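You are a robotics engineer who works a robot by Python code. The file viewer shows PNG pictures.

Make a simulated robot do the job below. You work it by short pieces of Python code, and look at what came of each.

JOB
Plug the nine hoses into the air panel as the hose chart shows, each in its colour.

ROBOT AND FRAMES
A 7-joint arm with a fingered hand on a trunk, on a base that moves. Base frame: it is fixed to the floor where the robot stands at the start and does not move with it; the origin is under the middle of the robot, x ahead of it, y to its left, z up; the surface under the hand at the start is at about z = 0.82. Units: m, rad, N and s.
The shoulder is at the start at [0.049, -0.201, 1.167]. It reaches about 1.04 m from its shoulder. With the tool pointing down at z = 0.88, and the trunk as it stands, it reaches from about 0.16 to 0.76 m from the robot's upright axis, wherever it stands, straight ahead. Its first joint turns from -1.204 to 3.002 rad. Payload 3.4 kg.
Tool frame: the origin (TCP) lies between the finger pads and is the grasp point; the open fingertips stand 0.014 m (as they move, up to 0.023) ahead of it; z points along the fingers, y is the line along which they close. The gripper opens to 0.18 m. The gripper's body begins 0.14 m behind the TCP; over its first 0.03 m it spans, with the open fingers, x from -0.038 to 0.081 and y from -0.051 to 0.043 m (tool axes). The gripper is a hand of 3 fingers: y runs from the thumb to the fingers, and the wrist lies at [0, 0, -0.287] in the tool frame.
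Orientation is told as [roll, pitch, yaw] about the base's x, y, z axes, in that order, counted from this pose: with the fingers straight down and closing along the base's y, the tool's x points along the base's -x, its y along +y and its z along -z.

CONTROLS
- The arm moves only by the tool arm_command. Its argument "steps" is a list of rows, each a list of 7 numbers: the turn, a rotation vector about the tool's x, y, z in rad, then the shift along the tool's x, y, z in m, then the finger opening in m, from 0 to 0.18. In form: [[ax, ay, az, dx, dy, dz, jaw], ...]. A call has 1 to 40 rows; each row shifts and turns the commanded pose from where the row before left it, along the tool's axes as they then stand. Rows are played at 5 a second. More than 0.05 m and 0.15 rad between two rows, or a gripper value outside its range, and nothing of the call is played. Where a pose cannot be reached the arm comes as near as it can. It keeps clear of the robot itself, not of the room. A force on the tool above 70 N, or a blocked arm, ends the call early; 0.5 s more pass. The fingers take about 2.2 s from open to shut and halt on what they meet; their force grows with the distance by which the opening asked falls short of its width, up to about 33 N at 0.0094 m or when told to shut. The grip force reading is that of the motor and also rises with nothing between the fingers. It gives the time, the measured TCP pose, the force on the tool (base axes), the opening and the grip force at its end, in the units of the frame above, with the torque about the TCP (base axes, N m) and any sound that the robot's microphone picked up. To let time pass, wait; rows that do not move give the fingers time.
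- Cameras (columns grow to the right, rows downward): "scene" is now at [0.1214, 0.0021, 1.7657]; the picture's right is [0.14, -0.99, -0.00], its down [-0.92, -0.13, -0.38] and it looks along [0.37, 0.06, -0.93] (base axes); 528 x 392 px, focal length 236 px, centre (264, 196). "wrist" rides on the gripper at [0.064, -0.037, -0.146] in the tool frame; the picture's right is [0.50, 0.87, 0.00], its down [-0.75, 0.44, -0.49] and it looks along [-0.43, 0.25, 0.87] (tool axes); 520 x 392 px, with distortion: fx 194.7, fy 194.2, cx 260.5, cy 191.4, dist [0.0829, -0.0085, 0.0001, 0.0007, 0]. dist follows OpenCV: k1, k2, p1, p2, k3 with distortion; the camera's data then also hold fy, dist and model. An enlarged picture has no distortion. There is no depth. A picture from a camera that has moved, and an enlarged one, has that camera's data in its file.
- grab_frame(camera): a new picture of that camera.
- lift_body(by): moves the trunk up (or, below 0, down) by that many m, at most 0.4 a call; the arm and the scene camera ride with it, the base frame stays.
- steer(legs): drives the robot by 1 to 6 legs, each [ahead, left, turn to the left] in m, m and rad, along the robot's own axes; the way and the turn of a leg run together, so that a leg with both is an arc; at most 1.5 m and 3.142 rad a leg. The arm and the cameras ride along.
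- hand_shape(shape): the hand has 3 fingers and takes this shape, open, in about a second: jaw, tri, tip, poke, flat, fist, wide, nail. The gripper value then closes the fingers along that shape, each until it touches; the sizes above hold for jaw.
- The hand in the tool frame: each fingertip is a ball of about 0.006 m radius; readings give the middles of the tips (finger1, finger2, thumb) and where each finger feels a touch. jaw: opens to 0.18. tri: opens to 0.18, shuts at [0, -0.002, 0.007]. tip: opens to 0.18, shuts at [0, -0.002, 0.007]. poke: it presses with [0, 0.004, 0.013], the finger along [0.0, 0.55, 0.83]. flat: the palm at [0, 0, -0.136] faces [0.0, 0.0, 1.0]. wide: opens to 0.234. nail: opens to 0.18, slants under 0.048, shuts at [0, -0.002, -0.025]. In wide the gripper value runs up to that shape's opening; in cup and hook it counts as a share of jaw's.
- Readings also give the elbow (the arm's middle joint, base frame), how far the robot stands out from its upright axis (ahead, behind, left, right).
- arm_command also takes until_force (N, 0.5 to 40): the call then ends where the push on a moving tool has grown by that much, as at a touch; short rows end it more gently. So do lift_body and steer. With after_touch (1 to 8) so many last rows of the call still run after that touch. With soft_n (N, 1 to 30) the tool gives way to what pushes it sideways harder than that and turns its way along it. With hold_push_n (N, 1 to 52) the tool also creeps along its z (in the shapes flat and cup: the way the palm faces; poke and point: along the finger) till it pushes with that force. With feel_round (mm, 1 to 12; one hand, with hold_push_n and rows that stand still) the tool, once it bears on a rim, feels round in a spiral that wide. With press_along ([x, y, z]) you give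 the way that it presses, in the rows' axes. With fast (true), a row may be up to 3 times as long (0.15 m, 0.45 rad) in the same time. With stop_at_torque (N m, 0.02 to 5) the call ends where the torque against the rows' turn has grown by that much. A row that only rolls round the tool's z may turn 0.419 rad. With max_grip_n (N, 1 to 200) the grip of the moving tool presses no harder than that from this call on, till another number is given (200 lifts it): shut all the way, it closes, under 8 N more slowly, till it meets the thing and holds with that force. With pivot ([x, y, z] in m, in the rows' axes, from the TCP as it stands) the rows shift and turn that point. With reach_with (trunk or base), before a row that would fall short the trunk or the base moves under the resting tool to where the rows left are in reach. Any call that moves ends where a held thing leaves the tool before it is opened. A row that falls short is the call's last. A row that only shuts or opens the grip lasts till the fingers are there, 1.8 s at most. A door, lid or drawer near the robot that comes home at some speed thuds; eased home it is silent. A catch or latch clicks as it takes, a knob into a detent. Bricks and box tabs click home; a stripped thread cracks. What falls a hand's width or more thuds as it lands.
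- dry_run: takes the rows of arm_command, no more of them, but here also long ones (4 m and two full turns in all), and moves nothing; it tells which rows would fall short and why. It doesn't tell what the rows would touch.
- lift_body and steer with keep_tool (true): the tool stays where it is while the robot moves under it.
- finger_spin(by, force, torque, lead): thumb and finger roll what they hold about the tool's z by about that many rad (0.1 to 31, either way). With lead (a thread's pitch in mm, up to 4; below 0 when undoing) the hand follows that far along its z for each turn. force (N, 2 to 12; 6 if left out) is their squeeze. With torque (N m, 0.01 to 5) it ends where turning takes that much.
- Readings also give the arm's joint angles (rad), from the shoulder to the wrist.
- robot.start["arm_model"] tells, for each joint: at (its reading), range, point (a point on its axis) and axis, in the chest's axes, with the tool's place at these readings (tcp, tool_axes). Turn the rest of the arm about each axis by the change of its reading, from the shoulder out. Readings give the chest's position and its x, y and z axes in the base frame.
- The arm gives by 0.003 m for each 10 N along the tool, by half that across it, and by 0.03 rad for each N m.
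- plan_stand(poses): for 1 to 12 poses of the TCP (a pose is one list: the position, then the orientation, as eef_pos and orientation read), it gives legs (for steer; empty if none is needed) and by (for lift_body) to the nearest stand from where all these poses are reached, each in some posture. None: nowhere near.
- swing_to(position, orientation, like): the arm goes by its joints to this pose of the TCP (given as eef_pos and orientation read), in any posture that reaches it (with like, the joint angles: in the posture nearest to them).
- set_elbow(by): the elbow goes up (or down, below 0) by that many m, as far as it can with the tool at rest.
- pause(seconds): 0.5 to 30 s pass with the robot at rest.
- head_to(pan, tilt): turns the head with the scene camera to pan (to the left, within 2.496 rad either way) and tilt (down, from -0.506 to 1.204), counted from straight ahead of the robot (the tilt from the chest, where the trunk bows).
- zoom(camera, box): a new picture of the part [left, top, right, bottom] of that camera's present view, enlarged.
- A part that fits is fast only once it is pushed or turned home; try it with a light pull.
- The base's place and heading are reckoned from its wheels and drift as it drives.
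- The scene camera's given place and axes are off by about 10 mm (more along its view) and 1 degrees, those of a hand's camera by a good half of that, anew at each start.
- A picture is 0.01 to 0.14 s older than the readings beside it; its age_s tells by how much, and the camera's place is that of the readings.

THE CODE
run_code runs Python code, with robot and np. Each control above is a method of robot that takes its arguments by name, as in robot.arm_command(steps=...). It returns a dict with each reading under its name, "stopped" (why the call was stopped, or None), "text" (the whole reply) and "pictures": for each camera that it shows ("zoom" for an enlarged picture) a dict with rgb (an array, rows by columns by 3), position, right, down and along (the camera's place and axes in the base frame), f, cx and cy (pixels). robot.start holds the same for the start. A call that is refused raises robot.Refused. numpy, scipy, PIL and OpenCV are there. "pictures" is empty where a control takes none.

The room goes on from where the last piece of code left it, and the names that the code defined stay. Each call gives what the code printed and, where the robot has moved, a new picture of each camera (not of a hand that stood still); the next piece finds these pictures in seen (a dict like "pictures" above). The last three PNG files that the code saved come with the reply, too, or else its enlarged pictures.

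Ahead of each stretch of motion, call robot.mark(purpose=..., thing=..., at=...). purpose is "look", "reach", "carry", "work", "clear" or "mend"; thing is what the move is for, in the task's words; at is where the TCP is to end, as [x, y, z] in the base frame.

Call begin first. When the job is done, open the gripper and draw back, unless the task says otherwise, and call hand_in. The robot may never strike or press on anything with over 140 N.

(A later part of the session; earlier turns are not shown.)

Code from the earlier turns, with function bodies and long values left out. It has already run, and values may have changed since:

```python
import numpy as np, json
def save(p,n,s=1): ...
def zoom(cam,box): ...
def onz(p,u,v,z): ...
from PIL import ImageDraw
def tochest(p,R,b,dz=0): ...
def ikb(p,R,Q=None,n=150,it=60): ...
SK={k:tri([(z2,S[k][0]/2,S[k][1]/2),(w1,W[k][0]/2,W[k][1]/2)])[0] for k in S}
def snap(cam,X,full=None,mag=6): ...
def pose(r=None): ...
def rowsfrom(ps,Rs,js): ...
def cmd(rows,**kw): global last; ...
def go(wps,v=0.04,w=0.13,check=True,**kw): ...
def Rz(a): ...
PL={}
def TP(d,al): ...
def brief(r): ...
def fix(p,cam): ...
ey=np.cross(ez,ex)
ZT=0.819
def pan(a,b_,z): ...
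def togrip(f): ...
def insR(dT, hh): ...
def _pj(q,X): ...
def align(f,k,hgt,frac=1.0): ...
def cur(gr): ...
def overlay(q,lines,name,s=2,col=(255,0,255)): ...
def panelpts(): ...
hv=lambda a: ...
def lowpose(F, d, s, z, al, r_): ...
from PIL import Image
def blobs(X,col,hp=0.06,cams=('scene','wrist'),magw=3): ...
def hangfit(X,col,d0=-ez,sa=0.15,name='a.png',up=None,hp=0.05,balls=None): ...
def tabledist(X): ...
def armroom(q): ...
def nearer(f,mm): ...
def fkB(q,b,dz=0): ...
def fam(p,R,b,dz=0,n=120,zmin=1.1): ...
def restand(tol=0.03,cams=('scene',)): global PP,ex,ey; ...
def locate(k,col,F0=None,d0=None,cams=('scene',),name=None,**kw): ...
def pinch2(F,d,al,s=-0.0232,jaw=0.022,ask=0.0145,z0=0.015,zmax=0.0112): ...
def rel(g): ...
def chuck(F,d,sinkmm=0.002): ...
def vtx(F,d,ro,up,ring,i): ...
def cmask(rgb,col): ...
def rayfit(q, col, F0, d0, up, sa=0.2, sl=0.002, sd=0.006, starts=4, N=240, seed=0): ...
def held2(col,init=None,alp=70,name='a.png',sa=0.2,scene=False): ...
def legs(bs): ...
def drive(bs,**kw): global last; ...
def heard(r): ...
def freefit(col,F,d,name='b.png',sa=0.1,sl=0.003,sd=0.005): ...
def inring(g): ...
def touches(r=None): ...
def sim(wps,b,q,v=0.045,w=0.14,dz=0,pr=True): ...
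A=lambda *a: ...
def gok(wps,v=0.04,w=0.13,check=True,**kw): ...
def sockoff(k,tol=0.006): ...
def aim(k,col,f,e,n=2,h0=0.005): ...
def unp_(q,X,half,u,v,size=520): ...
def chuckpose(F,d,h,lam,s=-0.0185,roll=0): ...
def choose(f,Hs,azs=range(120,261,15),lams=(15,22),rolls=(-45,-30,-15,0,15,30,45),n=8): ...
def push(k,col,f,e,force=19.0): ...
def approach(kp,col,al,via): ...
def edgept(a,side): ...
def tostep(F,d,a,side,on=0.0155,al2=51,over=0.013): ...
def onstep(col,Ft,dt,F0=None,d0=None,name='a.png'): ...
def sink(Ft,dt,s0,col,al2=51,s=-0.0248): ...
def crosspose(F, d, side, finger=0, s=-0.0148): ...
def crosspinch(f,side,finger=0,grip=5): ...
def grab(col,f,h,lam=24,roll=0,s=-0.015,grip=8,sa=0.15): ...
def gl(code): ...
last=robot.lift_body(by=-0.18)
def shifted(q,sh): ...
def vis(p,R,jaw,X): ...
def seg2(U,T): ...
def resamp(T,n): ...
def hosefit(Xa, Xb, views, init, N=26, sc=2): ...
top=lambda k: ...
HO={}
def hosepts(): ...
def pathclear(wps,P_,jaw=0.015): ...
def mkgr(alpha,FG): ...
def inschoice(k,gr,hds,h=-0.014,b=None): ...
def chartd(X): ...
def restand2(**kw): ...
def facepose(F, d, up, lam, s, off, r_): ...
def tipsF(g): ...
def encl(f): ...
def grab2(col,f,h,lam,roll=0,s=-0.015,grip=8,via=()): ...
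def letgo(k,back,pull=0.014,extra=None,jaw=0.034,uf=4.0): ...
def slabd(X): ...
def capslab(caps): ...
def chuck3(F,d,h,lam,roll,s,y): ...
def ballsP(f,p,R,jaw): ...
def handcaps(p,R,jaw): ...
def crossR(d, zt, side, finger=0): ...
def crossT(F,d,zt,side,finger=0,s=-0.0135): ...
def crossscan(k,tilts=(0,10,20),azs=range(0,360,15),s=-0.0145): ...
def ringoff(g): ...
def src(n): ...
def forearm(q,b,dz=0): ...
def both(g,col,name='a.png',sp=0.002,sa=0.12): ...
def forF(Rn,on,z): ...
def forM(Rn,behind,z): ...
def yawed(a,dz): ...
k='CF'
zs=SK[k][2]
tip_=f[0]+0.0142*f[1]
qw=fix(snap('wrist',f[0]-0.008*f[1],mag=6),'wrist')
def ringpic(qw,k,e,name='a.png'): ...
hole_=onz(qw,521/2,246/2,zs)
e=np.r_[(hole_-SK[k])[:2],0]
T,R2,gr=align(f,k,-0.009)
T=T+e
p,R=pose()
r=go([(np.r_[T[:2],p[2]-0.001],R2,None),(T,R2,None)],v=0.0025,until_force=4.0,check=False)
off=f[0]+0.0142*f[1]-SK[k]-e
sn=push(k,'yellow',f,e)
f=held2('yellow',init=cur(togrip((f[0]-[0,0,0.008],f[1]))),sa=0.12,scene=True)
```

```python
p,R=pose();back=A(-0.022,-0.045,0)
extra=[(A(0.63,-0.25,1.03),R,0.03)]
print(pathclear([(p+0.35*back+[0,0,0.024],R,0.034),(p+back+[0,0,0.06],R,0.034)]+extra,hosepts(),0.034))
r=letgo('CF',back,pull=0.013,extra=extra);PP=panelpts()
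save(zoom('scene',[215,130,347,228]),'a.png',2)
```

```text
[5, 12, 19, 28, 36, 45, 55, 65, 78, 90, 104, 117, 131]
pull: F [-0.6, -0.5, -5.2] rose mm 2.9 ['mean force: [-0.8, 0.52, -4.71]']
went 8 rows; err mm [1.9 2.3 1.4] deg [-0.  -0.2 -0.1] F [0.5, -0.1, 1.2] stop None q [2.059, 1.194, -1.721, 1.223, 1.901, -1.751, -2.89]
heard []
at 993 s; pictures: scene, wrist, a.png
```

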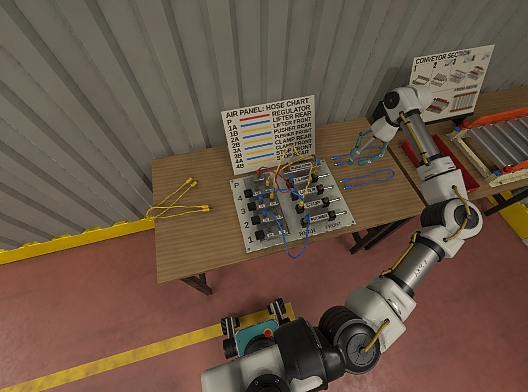

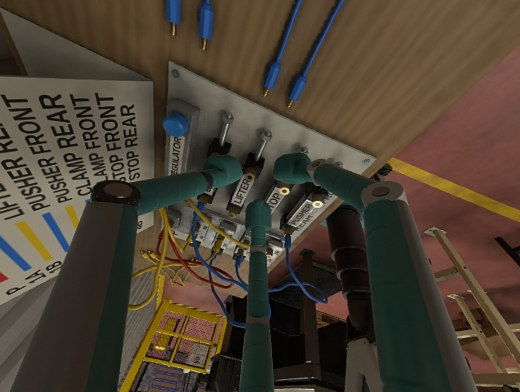

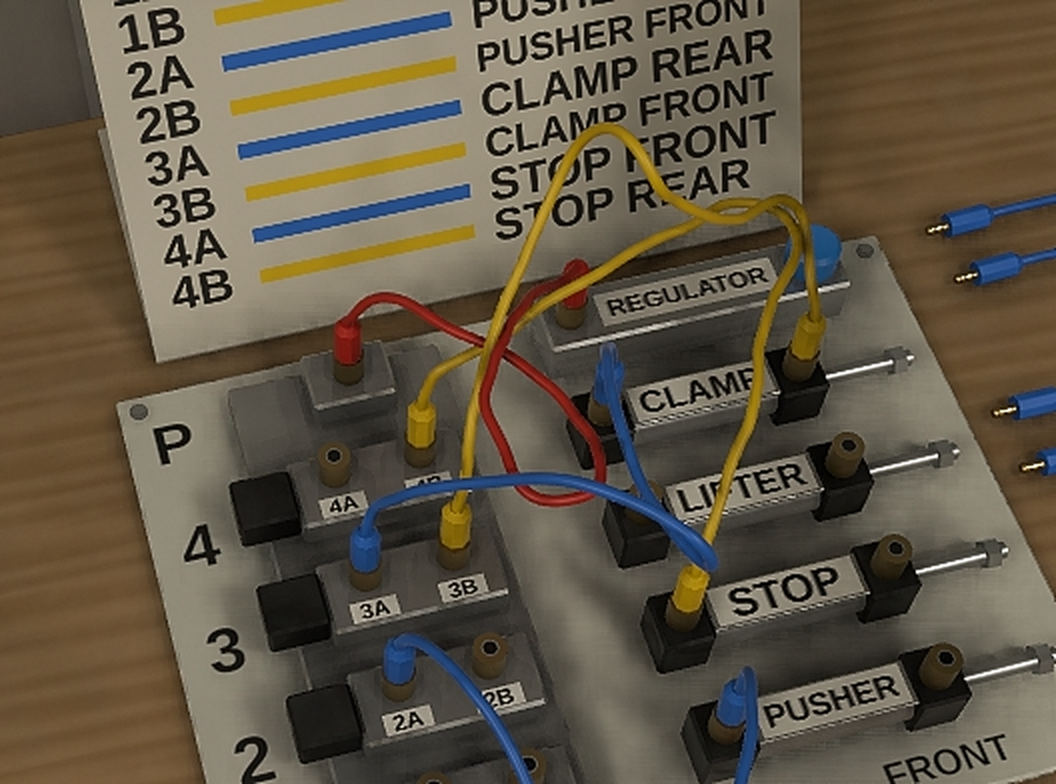

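```python
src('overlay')
qs=fix(zoom('scene',[215,130,391,261]),'scene');qw=fix(zoom('wrist',[110,150,350,331]),'wrist')
overlay(qs,list(HO.values()),'a.png');overlay(qw,list(HO.values()),'b.png')
for k_ in HO: print(k_,HO[k_][::3].round(3).tolist())
```

```text
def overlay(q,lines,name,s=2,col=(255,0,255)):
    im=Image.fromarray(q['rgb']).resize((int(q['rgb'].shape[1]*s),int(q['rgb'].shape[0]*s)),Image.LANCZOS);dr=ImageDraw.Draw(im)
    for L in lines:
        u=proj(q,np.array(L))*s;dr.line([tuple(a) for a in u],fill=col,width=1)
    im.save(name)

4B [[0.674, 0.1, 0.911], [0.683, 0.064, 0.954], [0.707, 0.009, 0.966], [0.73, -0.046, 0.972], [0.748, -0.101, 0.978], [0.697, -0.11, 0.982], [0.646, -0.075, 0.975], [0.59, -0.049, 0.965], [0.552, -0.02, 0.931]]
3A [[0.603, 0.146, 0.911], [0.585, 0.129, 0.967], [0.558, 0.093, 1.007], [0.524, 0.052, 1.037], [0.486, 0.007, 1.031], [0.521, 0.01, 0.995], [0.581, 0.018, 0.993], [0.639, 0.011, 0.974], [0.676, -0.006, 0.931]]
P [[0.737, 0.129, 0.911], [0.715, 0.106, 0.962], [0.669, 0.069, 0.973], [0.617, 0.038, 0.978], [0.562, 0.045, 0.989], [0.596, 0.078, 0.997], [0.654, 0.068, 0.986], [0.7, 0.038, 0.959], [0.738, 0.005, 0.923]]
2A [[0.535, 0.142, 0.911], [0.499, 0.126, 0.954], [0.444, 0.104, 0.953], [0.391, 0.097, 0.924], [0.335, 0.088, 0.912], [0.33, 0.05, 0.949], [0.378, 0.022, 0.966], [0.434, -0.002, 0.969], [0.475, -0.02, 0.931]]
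at 993 s; pictures: a.png, b.png
```

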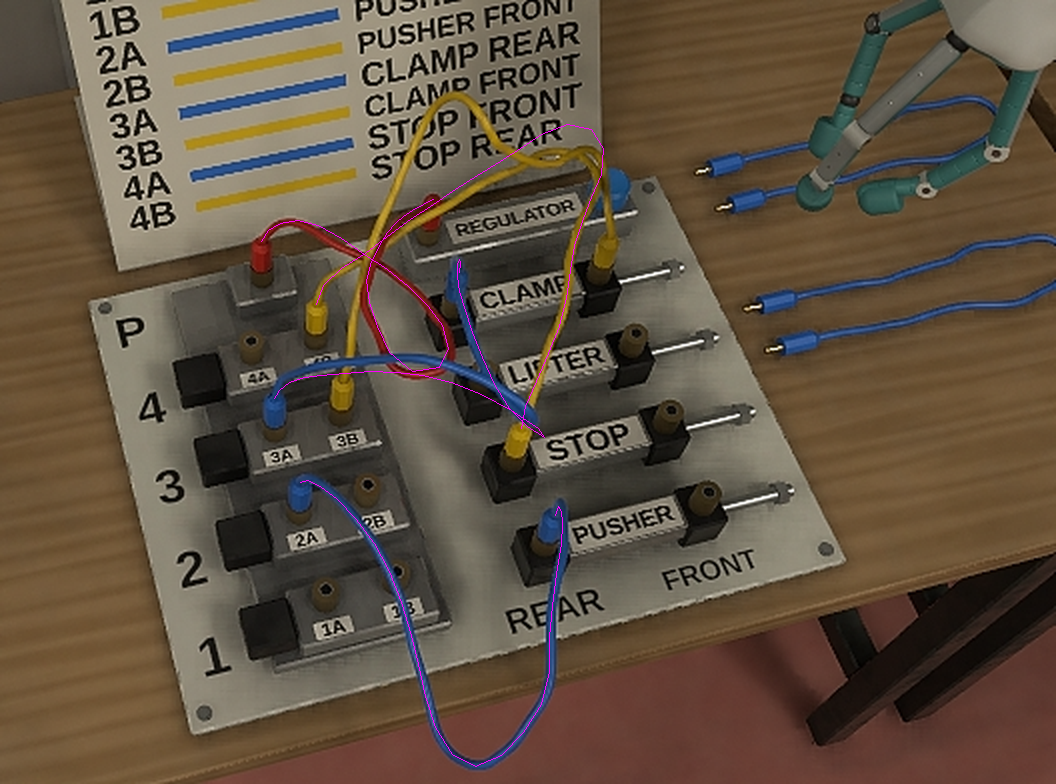

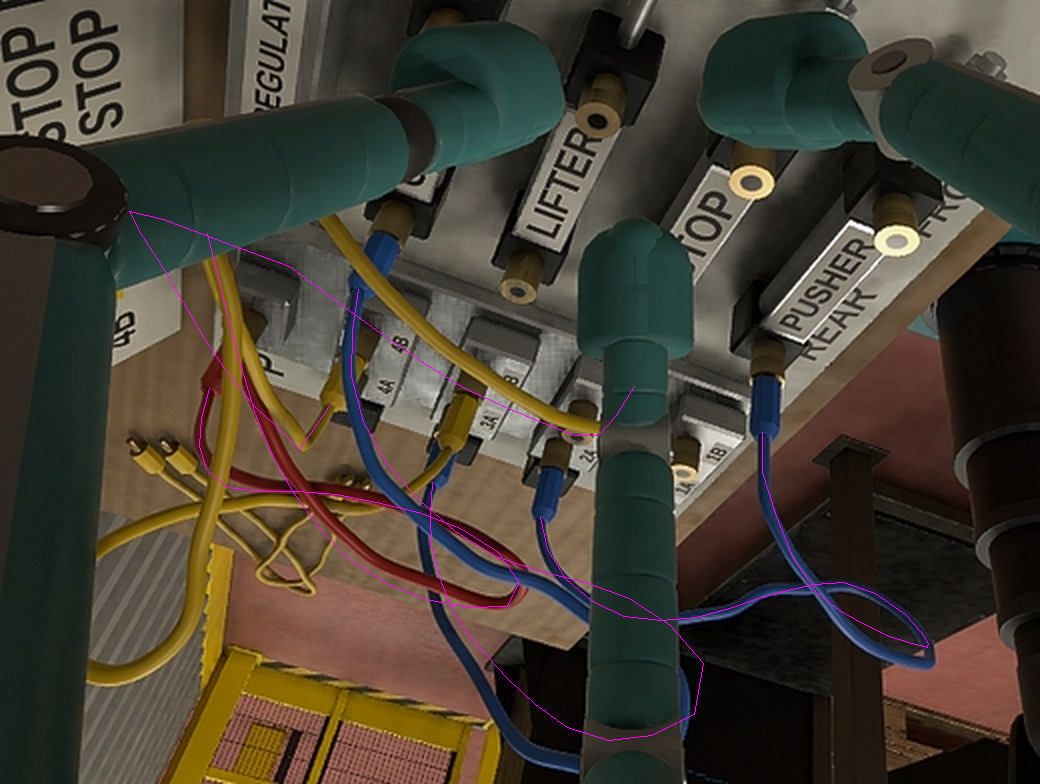

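```python
QS1=qs   # kept for mapping the arches with a second view
for k_ in ('B3a','B3b','B4a','B4b'): locate(k_,'blue',cams=('scene','wrist'))
grN=mkgr(70,[0,-6,23])
inschoice('1A',grN,range(0,241,30),b=(-0.05,0.15,0.1))
```

```text
B3a [ 0.6147 -0.2637  0.8268] dir 93.8 pitch 0.0 rms 0.39 moved [-0.2  0.5  0. ]
B3b [ 0.6544 -0.2613  0.8268] dir 93.2 pitch 0.0 rms 0.62 moved [-0.3  0.4  0. ]
B4a [ 0.7541 -0.2734  0.8268] dir 96.3 pitch 0.0 rms 0.39 moved [-1.3 -0.  -1.2]
B4b [ 0.7941 -0.2689  0.8268] dir 96.9 pitch 0.0 rms 0.32 moved [-1.4 -0.  -1.2]
0 panel [6, -2] chart 270 hoses [-9, -7, -5, 2, 24, 62] [ 1.83  0.52 -1.71  1.72  2.04 -1.6   2.32]
30 panel [18, 14] chart 278 hoses [4, 0, -8, 1, 29, 64] [ 1.98  0.37 -1.92  1.69  2.1  -1.56  1.82]
60 panel [19, 16] chart 304 hoses [-1, -4, -7, 0, 29, 66] [ 2.06  0.29 -2.01  1.77  2.03 -1.53  1.41]
90 panel [19, 16] chart 304 hoses [-6, -5, -5, 2, 30, 68] [ 2.29  0.15 -2.24  1.91  2.06 -1.27  0.96]
120 panel [19, 16] chart 301 hoses [1, 0, 0, 5, 32, 70] [ 2.17  0.31 -2.09  2.11  1.72 -1.38  0.69]
150 panel [19, 15] chart 305 hoses [-7, -9, -6, 1, 30, 69] [ 1.72  0.54 -1.65  2.27  1.32 -1.75  0.25]
180 panel [19, 16] chart 315 hoses [2, -1, -8, 0, 29, 66] [ 1.94  0.66 -1.9   2.39  1.26 -1.4  -0.23]
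210 panel [19, 16] chart 307 hoses [-3, -2, -7, 2, 26, 63] [ 1.45  0.8  -1.38  2.41  1.17 -1.56 -0.95]
240 panel [17, 11] chart 302 hoses [-8, -8, -6, -1, 22, 61] [ 1.38  0.87 -1.26  2.34  1.34 -1.45 -1.61]
at 993 s; pictures: 3165_zoom.png, 3167_zoom.png, 3169_zoom.png
```

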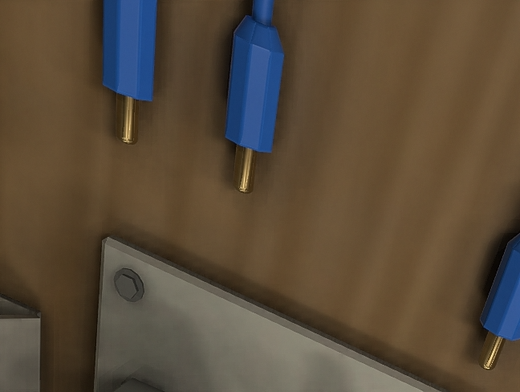

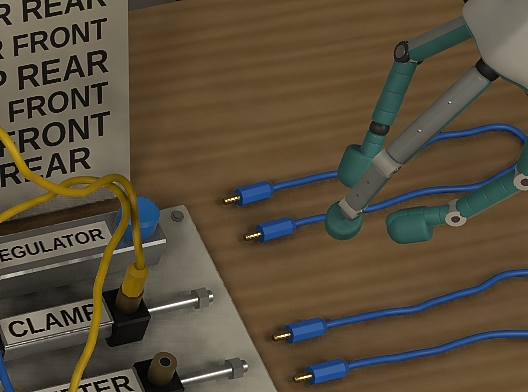

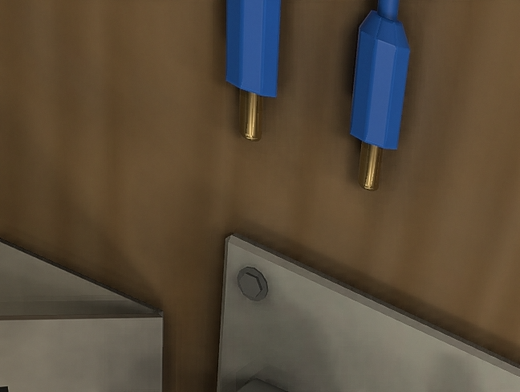

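```python
def tostand(b,q=None):
    p,R=pose();b0=np.array(last['robot x, y, heading']);q=np.array(last['joint angles'])
    for t in np.linspace(0,1,14)[1:]:
        Q,e_=ikb(*tochest(p,R,b0+t*(np.array(b)-b0)),Q=q[None].copy(),it=15);q=Q[0]
    return q
F,d=PL['B3a'][:2];T,Rp=lowpose(F,d,-0.0245,0.024,45,0.017);p,R=pose()
Ft=edgept(0.102,-1)+0.0155*ey;T2,R2=lowpose(Ft,ey,-0.0248,0.0105,51,0.0182)
Ri=insR(grN[1],hv(35+180));Ti=SK['1A']+[0,0,-0.014]-Ri@(grN[0]+0.0145*grN[1])
for b in [(-0.04,0.0,0.1),(-0.02,-0.04,0.15),(-0.06,-0.03,0.1),(0,0.02,0.1)]:
    b=np.array(b);q=tostand(b);print(b,q.round(2))
    q=sim([(A(0.62,-0.29,0.97),TP(hv(165),np.radians(15)),0.025),(T+[0,0,0.04],Rp,0.022),(T,Rp,0.022),(T2,R2,0.022)],b,q)
    q=sim([(T2+[-0.03,-0.02,0.12],TP(hv(93),0.5),0),(A(0.40,-0.27,1.13),TP(hv(60),0.3),0),(A(0.28,-0.15,1.12),TP(hv(45),0.3),0),(A(0.27,0.05,1.08),TP(hv(40),0.2),0),(A(0.30,0.2,1.05),TP(hv(35),0.1),0),(Ti+[-0.03,0.04,0.09],Ri,0),(Ti,Ri,0)],b,q)
```

```text
[-0.04  0.    0.1 ] [ 2.03  0.96 -1.71  1.53  1.97 -1.54 -2.39]
23 rows; end [ 1.7   1.07 -1.89  1.28  2.61 -1.22 -0.59  0.    1.16] min margins [0.91 1.16 0.65 0.99 0.26 0.27 0.73] err 0.0 elbow 1.16
31 rows; end [ 2.12 -0.12 -2.14  1.33  2.43 -1.43  1.65  0.    1.32] min margins [0.   0.24 0.42 0.   0.34 0.28 0.86] err 0.032 elbow 1.19
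[-0.02 -0.04  0.15] [ 2.06  1.04 -1.71  1.69  1.96 -1.52 -2.26]
23 rows; end [ 1.75  1.18 -1.93  1.5   2.57 -1.09 -0.5   0.    1.17] min margins [0.89 1.26 0.63 0.83 0.3  0.31 0.87] err 0.0 elbow 1.17
31 rows; end [ 2.11 -0.13 -2.12  1.33  2.43 -1.42  1.72  0.    1.32] min margins [0.   0.22 0.45 0.   0.34 0.28 0.78] err 0.042 elbow 1.19
[-0.06 -0.03  0.1 ] [ 2.02  0.88 -1.7   1.46  1.97 -1.53 -2.38]
23 rows; end [ 1.69  1.   -1.87  1.25  2.61 -1.19 -0.57  0.    1.16] min margins [0.93 1.06 0.65 0.94 0.25 0.28 0.75] err 0.0 elbow 1.16
31 rows; end [ 2.05 -0.2  -2.12  1.13  2.41 -1.51  1.61  0.    1.29] min margins [0.   0.14 0.44 0.   0.36 0.37 0.88] err 0.021 elbow 1.2
[0.   0.02 0.1 ] [ 2.06  1.08 -1.71  1.68  1.97 -1.56 -2.35]
23 rows; end [ 1.74  1.19 -1.92  1.42  2.58 -1.2  -0.59  0.    1.17] min margins [0.88 1.3  0.64 0.84 0.28 0.28 0.77] err 0.0 elbow 1.17
31 rows; end [ 2.19 -0.05 -2.15  1.55  2.44 -1.33  1.72  0.    1.34] min margins [0.   0.31 0.42 0.   0.28 0.17 0.8 ] err 0.051 elbow 1.19
at 993 s; pictures: none, as the robot has not moved
```

```python
for b in [(-0.17,-0.1,0.5),(-0.19,-0.14,0.55),(-0.15,-0.1,0.35),(-0.12,-0.08,0.2)]:
    b=np.array(b);q=tostand(b);print(b,q.round(2))
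    q=sim([(A(0.62,-0.29,0.97),TP(hv(165),np.radians(15)),0.025),(T+[0,0,0.04],Rp,0.022),(T,Rp,0.022),(T2,R2,0.022)],b,q)
    for hd in (120,35):
        Ri=insR(grN[1],hv(hd+180));Ti=SK['1A']+[0,0,-0.014]-Ri@(grN[0]+0.0145*grN[1])
        sim([(T2+[-0.03,-0.02,0.12],TP(hv(93),0.5),0),(A(0.42,-0.27,1.10),TP(hv(93),0.25),0),(A(0.29,-0.15,1.05),TP(hv((93*2+hd)/3),0.1),0),(A(0.275,0.05,1.03),TP(hv((93+hd)/2),0.1),0),(A(0.31,0.2,1.03),TP(hv(hd),0.0),0),(Ti+[-0.03,0.04,0.09],Ri,0),(Ti,Ri,0)],b,q)
```

```text
[-0.17 -0.1   0.5 ] [ 2.06  1.13 -1.74  1.29  1.87 -1.6  -2.39]
23 rows; end [ 1.63  1.26 -1.8   1.08  2.62 -1.23 -0.56  0.    1.15] min margins [0.91 1.28 0.68 0.61 0.25 0.18 0.73] err 0.0 elbow 1.15
29 rows; end [ 1.93  0.22 -1.98  1.38  1.73 -1.59  0.54  0.    1.25] min margins [0.57 0.53 0.59 0.08 0.45 0.13 1.91] err 0.0 elbow 1.18
28 rows; end [ 1.8   0.12 -1.86  0.78  2.04 -1.78  1.57  0.    1.21] min margins [0.56 0.4  0.7  0.04 0.46 0.1  0.76] err 0.0 elbow 1.18
[-0.19 -0.14  0.55] [ 2.05  1.1  -1.74  1.23  1.87 -1.59 -2.38]
23 rows; end [ 1.63  1.25 -1.8   1.06  2.62 -1.2  -0.54  0.    1.15] min margins [0.91 1.2  0.69 0.44 0.24 0.16 0.74] err 0.0 elbow 1.15
29 rows; end [ 1.89  0.16 -1.98  1.19  1.73 -1.61  0.46  0.    1.24] min margins [0.56 0.46 0.58 0.14 0.45 0.16 1.92] err 0.0 elbow 1.18
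28 rows; end [ 1.68 -0.11 -1.45  0.23  1.55 -1.93  1.34  0.01  1.17] min margins [0.55 0.28 0.69 0.1  0.46 0.01 0.81] err 0.019 elbow 1.17
[-0.15 -0.1   0.35] [ 2.02  0.95 -1.72  1.27  1.92 -1.56 -2.39]
23 rows; end [ 1.64  1.09 -1.8   1.09  2.61 -1.21 -0.54  0.    1.15] min margins [0.94 1.08 0.67 0.57 0.26 0.19 0.73] err 0.0 elbow 1.15
29 rows; end [ 1.98 -0.03 -2.06  1.28  1.85 -1.51  0.49  0.    1.27] min margins [0.44 0.3  0.51 0.11 0.41 0.29 1.98] err 0.0 elbow 1.18
28 rows; end [ 1.67 -0.13 -1.5   0.57  1.67 -1.93  1.52  0.    1.17] min margins [0.41 0.08 0.59 0.07 0.42 0.   0.87] err 0.005 elbow 1.17
[-0.12 -0.08  0.2 ] [ 2.    0.82 -1.71  1.28  1.95 -1.53 -2.4 ]
23 rows; end [ 1.64  0.95 -1.82  1.1   2.61 -1.21 -0.54  0.    1.15] min margins [0.96 0.95 0.67 0.6  0.25 0.21 0.72] err 0.0 elbow 1.15
29 rows; end [ 2.05 -0.19 -2.1   1.31  1.94 -1.44  0.48  0.    1.29] min margins [0.36 0.15 0.47 0.11 0.38 0.41 2.05] err 0.0 elbow 1.19
28 rows; end [ 1.75 -0.24 -1.71  0.66  1.91 -1.84  1.55  0.    1.19] min margins [0.31 0.   0.52 0.07 0.38 0.03 0.95] err 0.002 elbow 1.19
at 993 s; pictures: none, as the robot has not moved
```

```python
robot.mark(purpose='reach',thing='blue hose plug',at=T.tolist())
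drive([[-0.16,-0.1,0.4]],keep_tool=True)
sh1=restand2(cams=('scene','wrist'));print(sh1)
QS2=fix(zoom('scene',[200,90,376,221]),'scene');save(QS2,'a.png',2)
```

```text
base [-0.1545, -0.1056, 0.408] None tcp [0.6351, -0.2498, 1.0314] g 0.0 0.0303
scene 2B [0.1 2.9] 0.77 | scene 1A [-0.2  2.5] 0.8 | scene 1B [0.1 2.5] 0.76 | scene LF [1.5 3.5] 0.82 | scene SF [1.5 3.2] 0.78 | scene PF [1.7 2.6] 0.78 | wrist LR [-0.6  4.6] 0.79 | 
rms mm 0.054 max 0.37 cal [[ 1.8 -4.3  5.7  6.5  3.7  3.4]
 [ 0.5  1.2  2.5 -3.9  9.7 -6.6]] sd wrist [0.3 0.3 0.6 0.5 0.5 0.7] stands [[  3.8  -9.  -19.2]
 [  3.5  -6.3 -14.6]
 [  2.9  -6.  -14.8]
 [  3.1  -6.  -14.8]
 [  3.8  -7.1 -16.6]
 [ -0.9  -8.9 -18.1]
 [ -4.3  -5.9 -14.2]
 [ -2.6  -6.9 -11.6]
 [ -0.1  -8.1 -13.3]
 [ -2.2  -6.3 -17.7]
 [ -4.4  -4.1 -13.2]
 [ -2.3   2.2  -4.5]
 [ -2.4  -1.6  -8.8]
 [ -2.1  -2.4  -8.7]
 [ -1.3  -1.3  -7.5]
 [ -1.9  -0.3  -7.1]
 [ -0.3  -0.8  -3.8]
 [ -1.   -1.3  -4.6]
 [ -2.5  -1.5  -6.4]
 [ -0.3  -1.7  -4.4]
 [  0.2  -3.5  -5.7]] sd sock [0.61 0.72 0.52]
panel shift mm [-0.4  3.6] deg 0.35 7
[-0.00042366  0.00363475  0.00011343]
at 1001 s; pictures: scene, wrist, a.png
```

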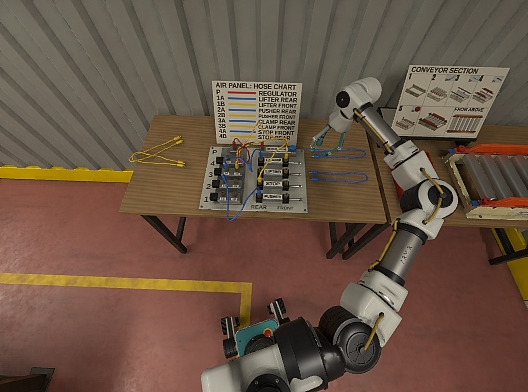

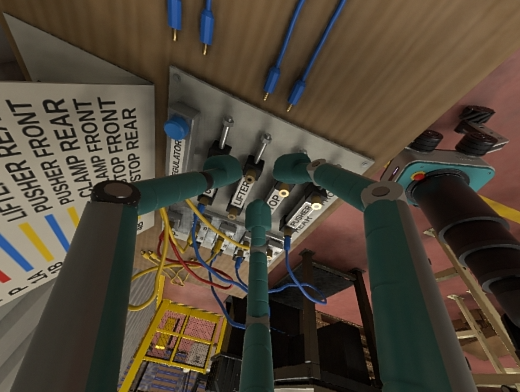

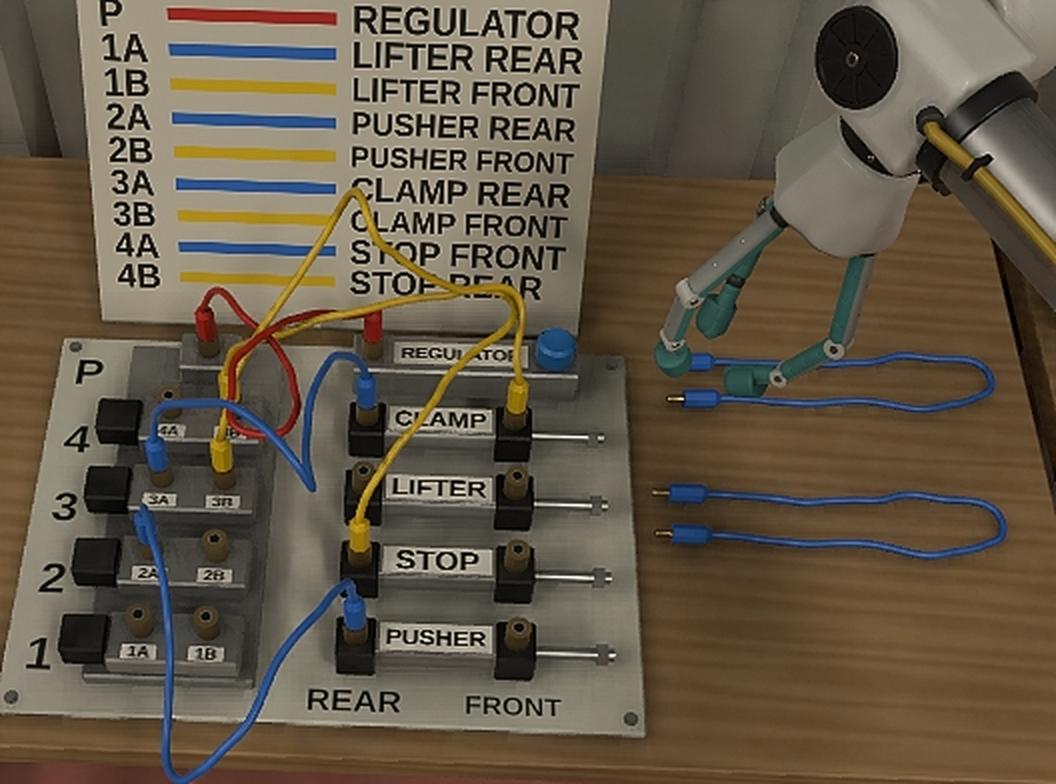

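```python
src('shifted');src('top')
q1_=shifted(QS1,sh1)
TR={'3B':(('3B','CF'),[(343,378),(350,330),(360,285),(375,235),(395,185),(415,135),(435,105),(455,95),(475,110),(490,140),(510,158),(540,160),(575,152),(597,160),(607,190),(609,238)],
 [(222,440),(222,400),(230,360),(260,330),(290,290),(320,240),(345,200),(355,190),(368,215),(380,245),(410,268),(450,284),(490,288),(512,293),(520,320),(519,380)]),
 '3A':(('3A','CR'),[(275,395),(290,373),(320,362),(370,357),(420,361),(470,378),(510,403),(532,420),(525,412),(500,395),(478,360),(465,315),(460,270),(457,262)],
 [(155,440),(156,415),(175,404),(215,403),(250,418),(285,450),(312,488),(306,450),(308,400),(320,368),(340,355),(360,362),(366,375)]),
 '4B':(('4B','SR'),[(317,300),(322,282),(345,265),(385,245),(430,218),(480,185),(525,168),(570,155),(592,152),(598,175),(580,215),(570,250),(566,300),(550,350),(532,400),(520,425)],
 [(226,372),(232,350),(265,336),(310,325),(370,308),(430,297),(480,290),(505,295),(512,315),(495,338),(460,362),(435,400),(405,450),(375,495),(360,520)]),
 'P':(('P','REG'),[(262,240),(272,225),(295,222),(330,240),(370,258),(410,290),(440,325),(450,355),(435,374),(405,375),(382,350),(367,305),(372,265),(395,228),(425,203),(432,200)],
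 [(206,308),(212,293),(225,292),(250,320),(280,350),(297,390),(293,420),(270,435),(245,432),(232,410),(233,370),(255,340),(295,320),(340,312),(372,312)])}
HO['3B']=np.array([top('3B'),[0.63,0.09,0.98],[0.69,0.04,1.04],[0.72,-0.01,1.06],[0.70,-0.06,1.0],[0.69,-0.12,0.98],top('CF')])
for k_,((ka,kb),t1,t2) in TR.items():
    HO[k_]=hosefit(top(ka),top(kb),[(q1_,t1),(QS2,t2)],list(HO[k_][1:-1]));print(k_,HO[k_][::3].round(3).tolist())
overlay(QS2,list(HO.values()),'a.png');overlay(fix(zoom('wrist',[110,150,350,331]),'wrist'),list(HO.values()),'b.png')
for k_ in ('B3a','B3b'): locate(k_,'blue',cams=('scene','wrist'))
qe=fix(snap('wrist',edgept(0.102,-1),mag=3),'wrist');overlay(qe,[[pan(a,-0.0985,0.8275) for a in (0.0,0.1,0.2)],[pan(a,-0.0985,ZT) for a in (0.0,0.1,0.2)]],'c.png')
```

```text
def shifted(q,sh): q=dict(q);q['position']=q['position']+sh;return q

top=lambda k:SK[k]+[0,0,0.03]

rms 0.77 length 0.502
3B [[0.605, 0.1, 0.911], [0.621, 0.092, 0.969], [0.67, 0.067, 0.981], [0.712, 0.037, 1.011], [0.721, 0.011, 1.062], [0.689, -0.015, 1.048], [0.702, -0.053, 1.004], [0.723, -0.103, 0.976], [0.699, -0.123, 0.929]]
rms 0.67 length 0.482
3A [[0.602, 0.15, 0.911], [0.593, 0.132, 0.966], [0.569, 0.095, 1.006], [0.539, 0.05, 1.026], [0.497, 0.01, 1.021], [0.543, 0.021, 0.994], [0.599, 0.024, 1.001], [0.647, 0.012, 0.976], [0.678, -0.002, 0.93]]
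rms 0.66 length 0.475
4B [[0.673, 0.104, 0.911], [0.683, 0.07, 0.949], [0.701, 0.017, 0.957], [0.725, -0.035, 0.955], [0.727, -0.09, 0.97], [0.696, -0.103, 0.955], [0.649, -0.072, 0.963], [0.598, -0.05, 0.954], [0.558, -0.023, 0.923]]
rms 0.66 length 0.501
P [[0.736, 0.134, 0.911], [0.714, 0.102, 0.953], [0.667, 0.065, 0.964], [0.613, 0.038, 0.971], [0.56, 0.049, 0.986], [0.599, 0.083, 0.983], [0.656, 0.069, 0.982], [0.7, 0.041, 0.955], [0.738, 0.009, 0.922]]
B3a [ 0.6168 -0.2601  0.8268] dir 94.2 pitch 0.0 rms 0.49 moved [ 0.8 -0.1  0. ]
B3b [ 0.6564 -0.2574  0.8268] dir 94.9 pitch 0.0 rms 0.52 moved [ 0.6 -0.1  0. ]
at 1001 s; pictures: a.png, b.png, c.png
```

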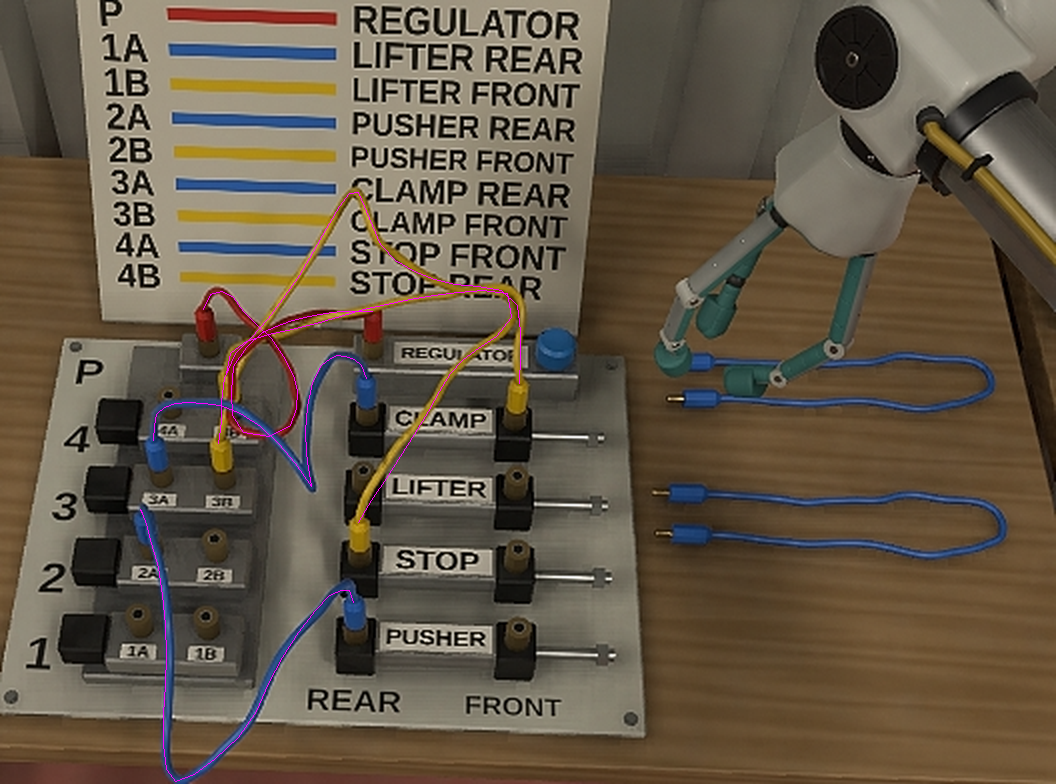

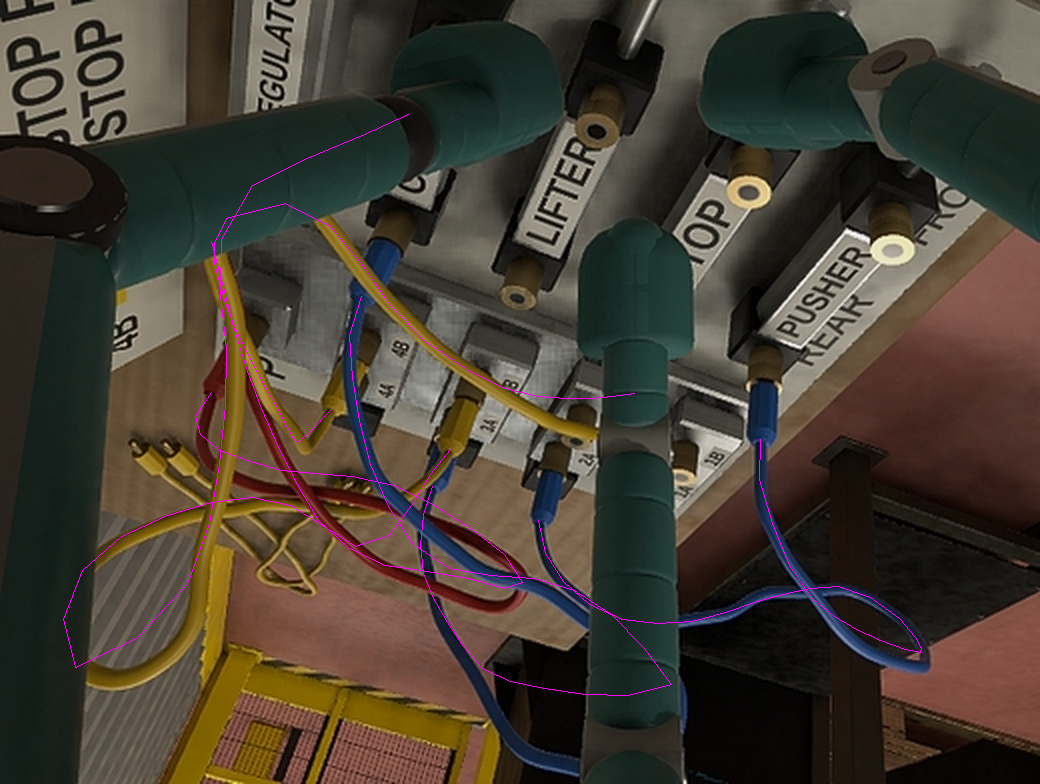

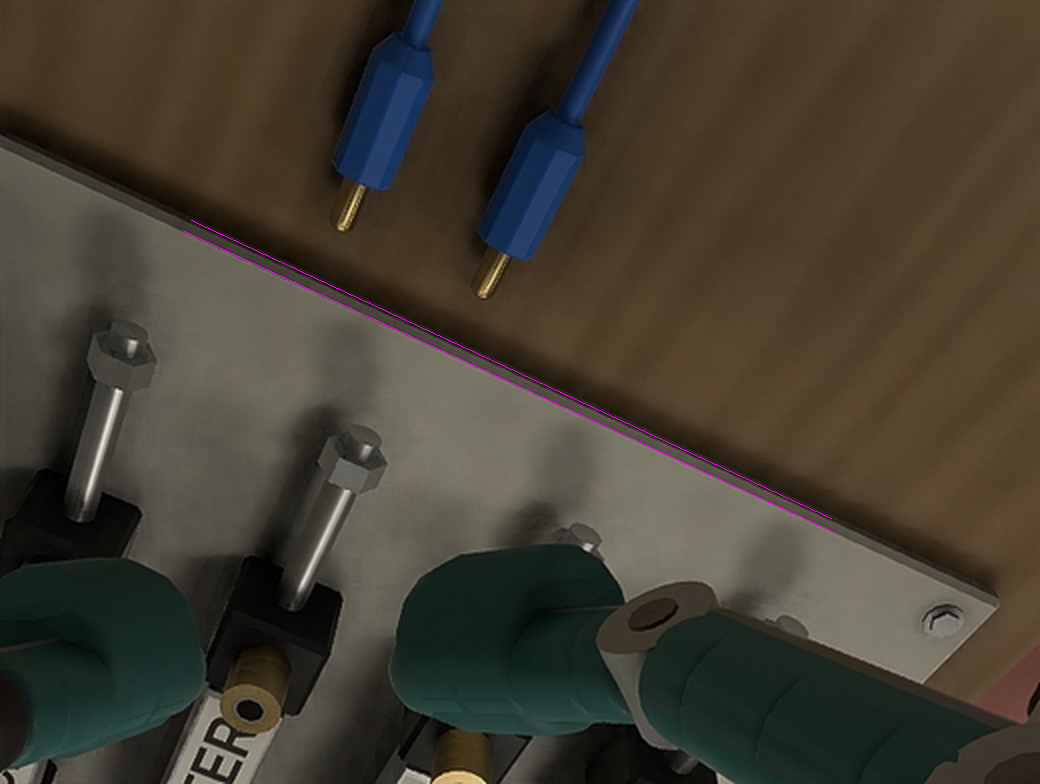

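```python
f=approach('B3a','blue',45,[(A(0.62,-0.29,0.96),TP(hv(150),np.radians(18)),0.025)])
```

```text
went 22 rows; err mm [ 1.4 -0.1  1.7] deg [-0.3 -0.2 -0.2] F [0.0, 0.1, 0.2] stop None q [1.712, 1.11, -1.834, 0.984, 2.513, -1.314, -0.517]
[0.278, -0.4958, 1.1674]
B3a [ 0.617  -0.2604  0.8268] dir 94.2 pitch 0.0 rms 0.08 moved [ 0.2 -0.3  0. ]
[[ -6.3  -0.3  42.9]
 [-24.5 -14.9  25.1]
 [-24.4  14.4  25.6]]
at 1006 s; pictures: scene, wrist, b.png
```

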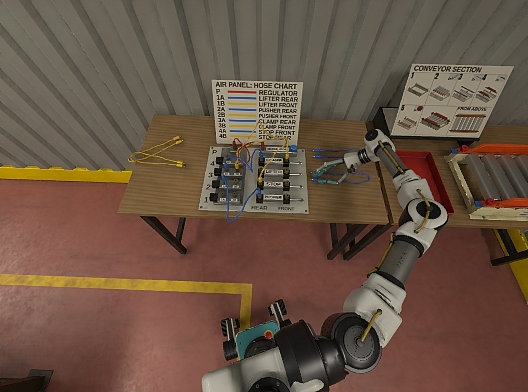

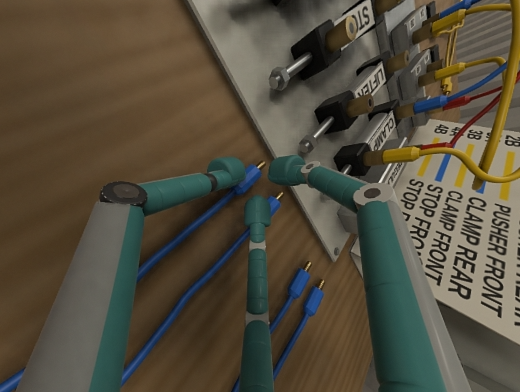

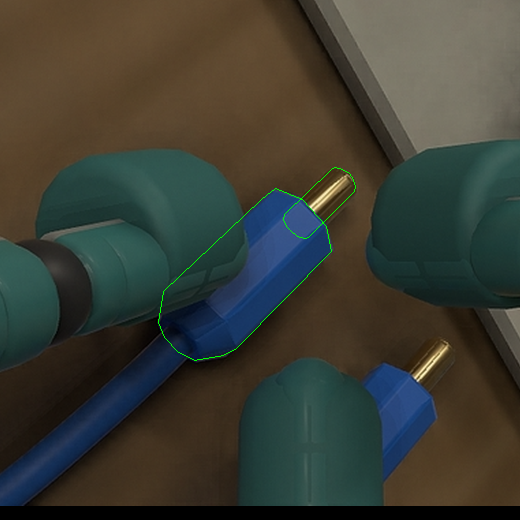

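```python
F,d=f[:2]
ok=pinch2(F,d,45,s=-0.0243)
if ok:
    Ft,dt,s0=tostep(F,d,0.112,-1,on=0.0145)
    g=sink(Ft,dt,s0,'blue');print(encl(g))
```

```text
went 1 rows; err mm [ 1.4 -0.7 -0.5] deg [0.1 0.3 0.3] F [-0.6, -0.3, -0.8] stop None q [1.696, 1.117, -1.834, 1.007, 2.508, -1.281, -0.518]
went 6 rows; err mm [-1.4  0.9  5. ] deg [ 0.  -0.  -0.2] F [-0.6, 0.5, 2.3] stop stopped in row 5: the force on the tool changed by as much as was asked; the commanded pose now lies on the row's line, as far along as the tool got q [1.679, 1.114, -1.824, 0.995, 2.51, -1.288, -0.531]
  p [0.6173, -0.2826, 0.839] F [-0.6, 0.5, 2.3] T [-0.01, -0.01, 0.0] w 0.0225 g 0.0
  tipsG [[-0.9, -16.5, 7.8], [13.8, 9.0, 7.3], [-14.5, 9.3, 7.8]]
  touchG [None, None, [-13.9, 12.1, 13.8]]
  > stopped in row 5: the force on the tool changed by as much as was asked; the commanded pose now lies on the row's line, as far along as the tool got
[[ -5.    2.3  26.1]
 [-23.4 -12.4   8.4]
 [-23.3  15.9   7.9]]
  p [0.6197, -0.285, 0.8367] F [0.1, 1.2, 1.3] T [0.04, -0.01, 0.03] w 0.0192 g 2.6
  tipsG [[-0.3, -12.2, 5.7], [12.8, 6.7, 6.7], [-11.4, 7.3, 5.7]]
  > mean force: [-0.63, -0.16, 1.16]
  touchG [[-0.6, -10.0, 11.3], [7.8, 6.6, 6.3], [-8.2, 8.1, 8.8]]
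[[-12.1  -0.5  22.3]
 [-24.7 -13.6   8.2]
 [-25.9  10.5   8.5]]
went 8 rows; err mm [-0.7  2.9  0.3] deg [-0.1 -0.1  0.1] F [0.3, 0.3, 0.0] stop None q [1.634, 1.148, -1.751, 1.112, 2.562, -1.22, -0.496]
  p [0.6046, -0.2375, 0.8501] F [0.3, 0.3, 0.0] T [-0.04, 0.02, -0.01] w 0.0185 g 3.1
  tipsG [[0.6, -9.6, 4.7], [12.6, 6.5, 7.6], [-12.3, 7.8, 7.1]]
  touchG [None, [7.2, 5.4, 5.9], [-7.4, 8.9, 7.4]]
along error mm 3.7
went 5 rows; err mm [-1.3 -1.7  5.8] deg [-0.2 -0.1 -0.1] F [-0.3, 0.4, 2.4] stop stopped in row 5: the force on the tool changed by as much as was asked; the commanded pose now lies on the row's line, as far along as the tool got q [1.6, 1.138, -1.731, 1.082, 2.569, -1.225, -0.52]
  p [0.6036, -0.2409, 0.8403] F [-0.3, 0.4, 2.4] T [0.02, 0.0, 0.0] w 0.0228 g 0.0
  tipsG [[0.5, -14.1, 6.2], [14.9, 8.5, 6.4], [-14.7, 8.4, 7.1]]
  touchG [[-1.5, -12.8, 11.3], None, None]
  > stopped in row 5: the force on the tool changed by as much as was asked; the commanded pose now lies on the row's line, as far along as the tool got
scores [22.4, 22.4, 22.4] ang [0.  0.1 0.1] F [ 0.6041 -0.2164  0.8344] d [-0.01  1.   -0.  ] moved [ 0.9 -1.7 -1.1]
plug along, left, up mm [-2.3 -0.5 -0.4] yaw -3.1 pitch -0.1
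[[-10.2   0.8  28.4]
 [-23.4 -14.4  10.7]
 [-24.4  15.2  10.3]]
5.6
at 1015 s; pictures: scene, wrist, a.png
```

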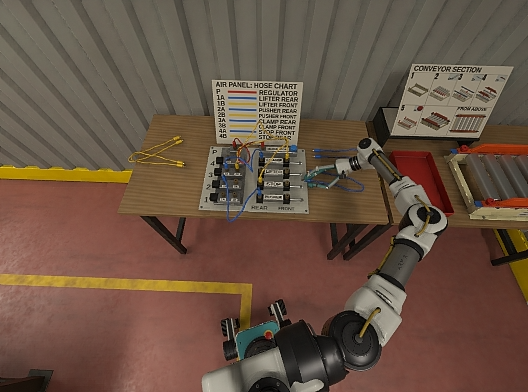

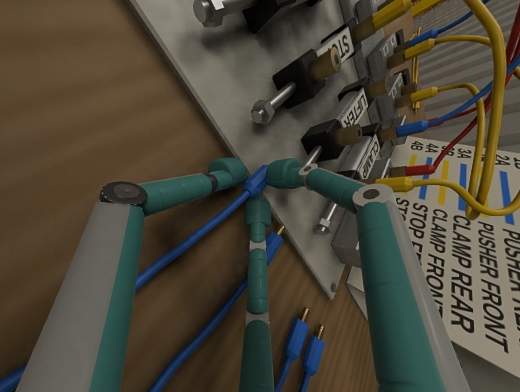

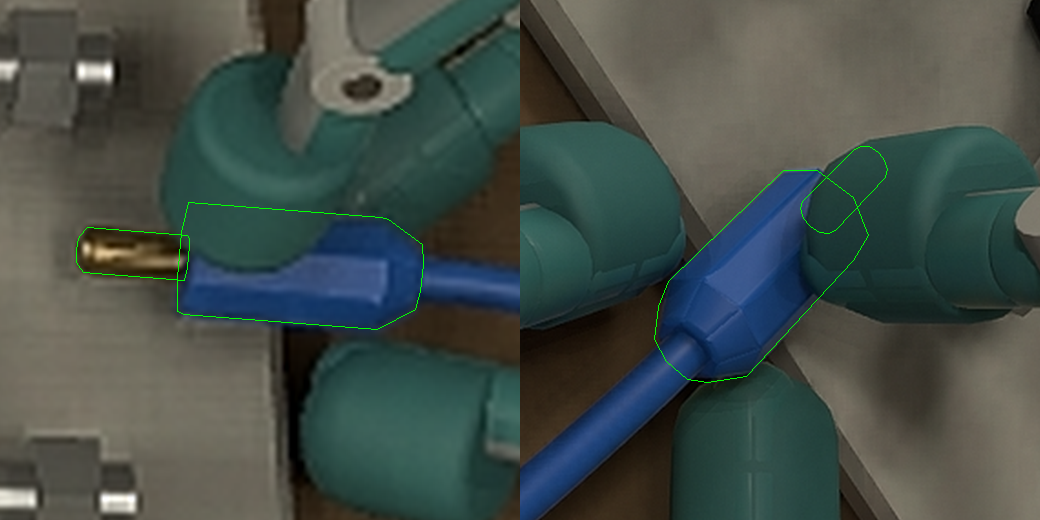

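```python
p,R=pose()
r=cmd(rowsfrom([p,p+0.0005*dt-[0,0,0.001]],[R,R],[0,0.0]),max_grip_n=6);brief(r)
f=held2('blue',init=g[:2],name='b.png');print(encl(f));gr=togrip(f)
robot.mark(purpose='carry',thing='blue hose plug to 1A',at=(SK['1A']+[0,0,0.03]).tolist())
p,R=pose()
r=gok([(p+[0,-0.003,0.012],R,0.0),(p+[-0.01,-0.02,0.05],TP(dt,np.radians(40)),0.0)],v=0.016,check=False,max_grip_n=7);brief(r)
f=held2('blue',init=cur(gr),scene=True);print(encl(f));gr=togrip(f)
```

```text
p [0.6048, -0.2422, 0.8391] F [-0.4, -1.5, 0.2] T [0.0, 0.01, 0.02] w 0.0174 g 5.7
  tipsG [[-0.8, -18.4, 7.4], [10.3, 6.2, 6.7], [-13.2, 7.5, 6.7]]
  touchG [[-0.3, -14.5, 11.1], [5.3, 4.0, 5.9], [-8.4, 5.1, 3.7]]
scores [21.5, 21.5, 21.5, 19.7] ang [0.  0.1 0.1 0.5] k 0.968 | tilt 88.8 G: F [  0.2 -13.1  24.8] alpha 52.1 side 4.2 ball dist [14.9 12.6 12.5] ball s [-10.5 -25.3 -27.8]
4.6
went 4 rows; err mm [-0.8  2.4 -1.2] deg [0.2 0.2 0.3] F [0.2, 0.4, 0.2] stop None q [1.799, 1.232, -1.785, 1.332, 2.288, -1.234, -0.232]
  p [0.594, -0.2598, 0.8879] F [0.2, 0.4, 0.2] T [-0.01, 0.0, 0.0] w 0.0153 g 4.9
  tipsG [[0.3, -15.4, 7.2], [10.3, 5.6, 7.0], [-10.7, 6.4, 6.4]]
  touchG [[0.5, -11.6, 9.3], [5.1, 2.7, 5.3], [-7.6, 4.3, 5.9]]
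scores [23.2, 23.1, 23.1, 22.5] ang [0.  0.1 0.1 0.2] k 0.973 | tilt 67.5 G: F [-0.1 -9.1 23.3] alpha 62.3 side 2.4 ball dist [13.1 12.5 11.3] ball s [-11.3 -20.9 -22.6]
5.7
at 1019 s; pictures: scene, wrist, b.png, a.png
```

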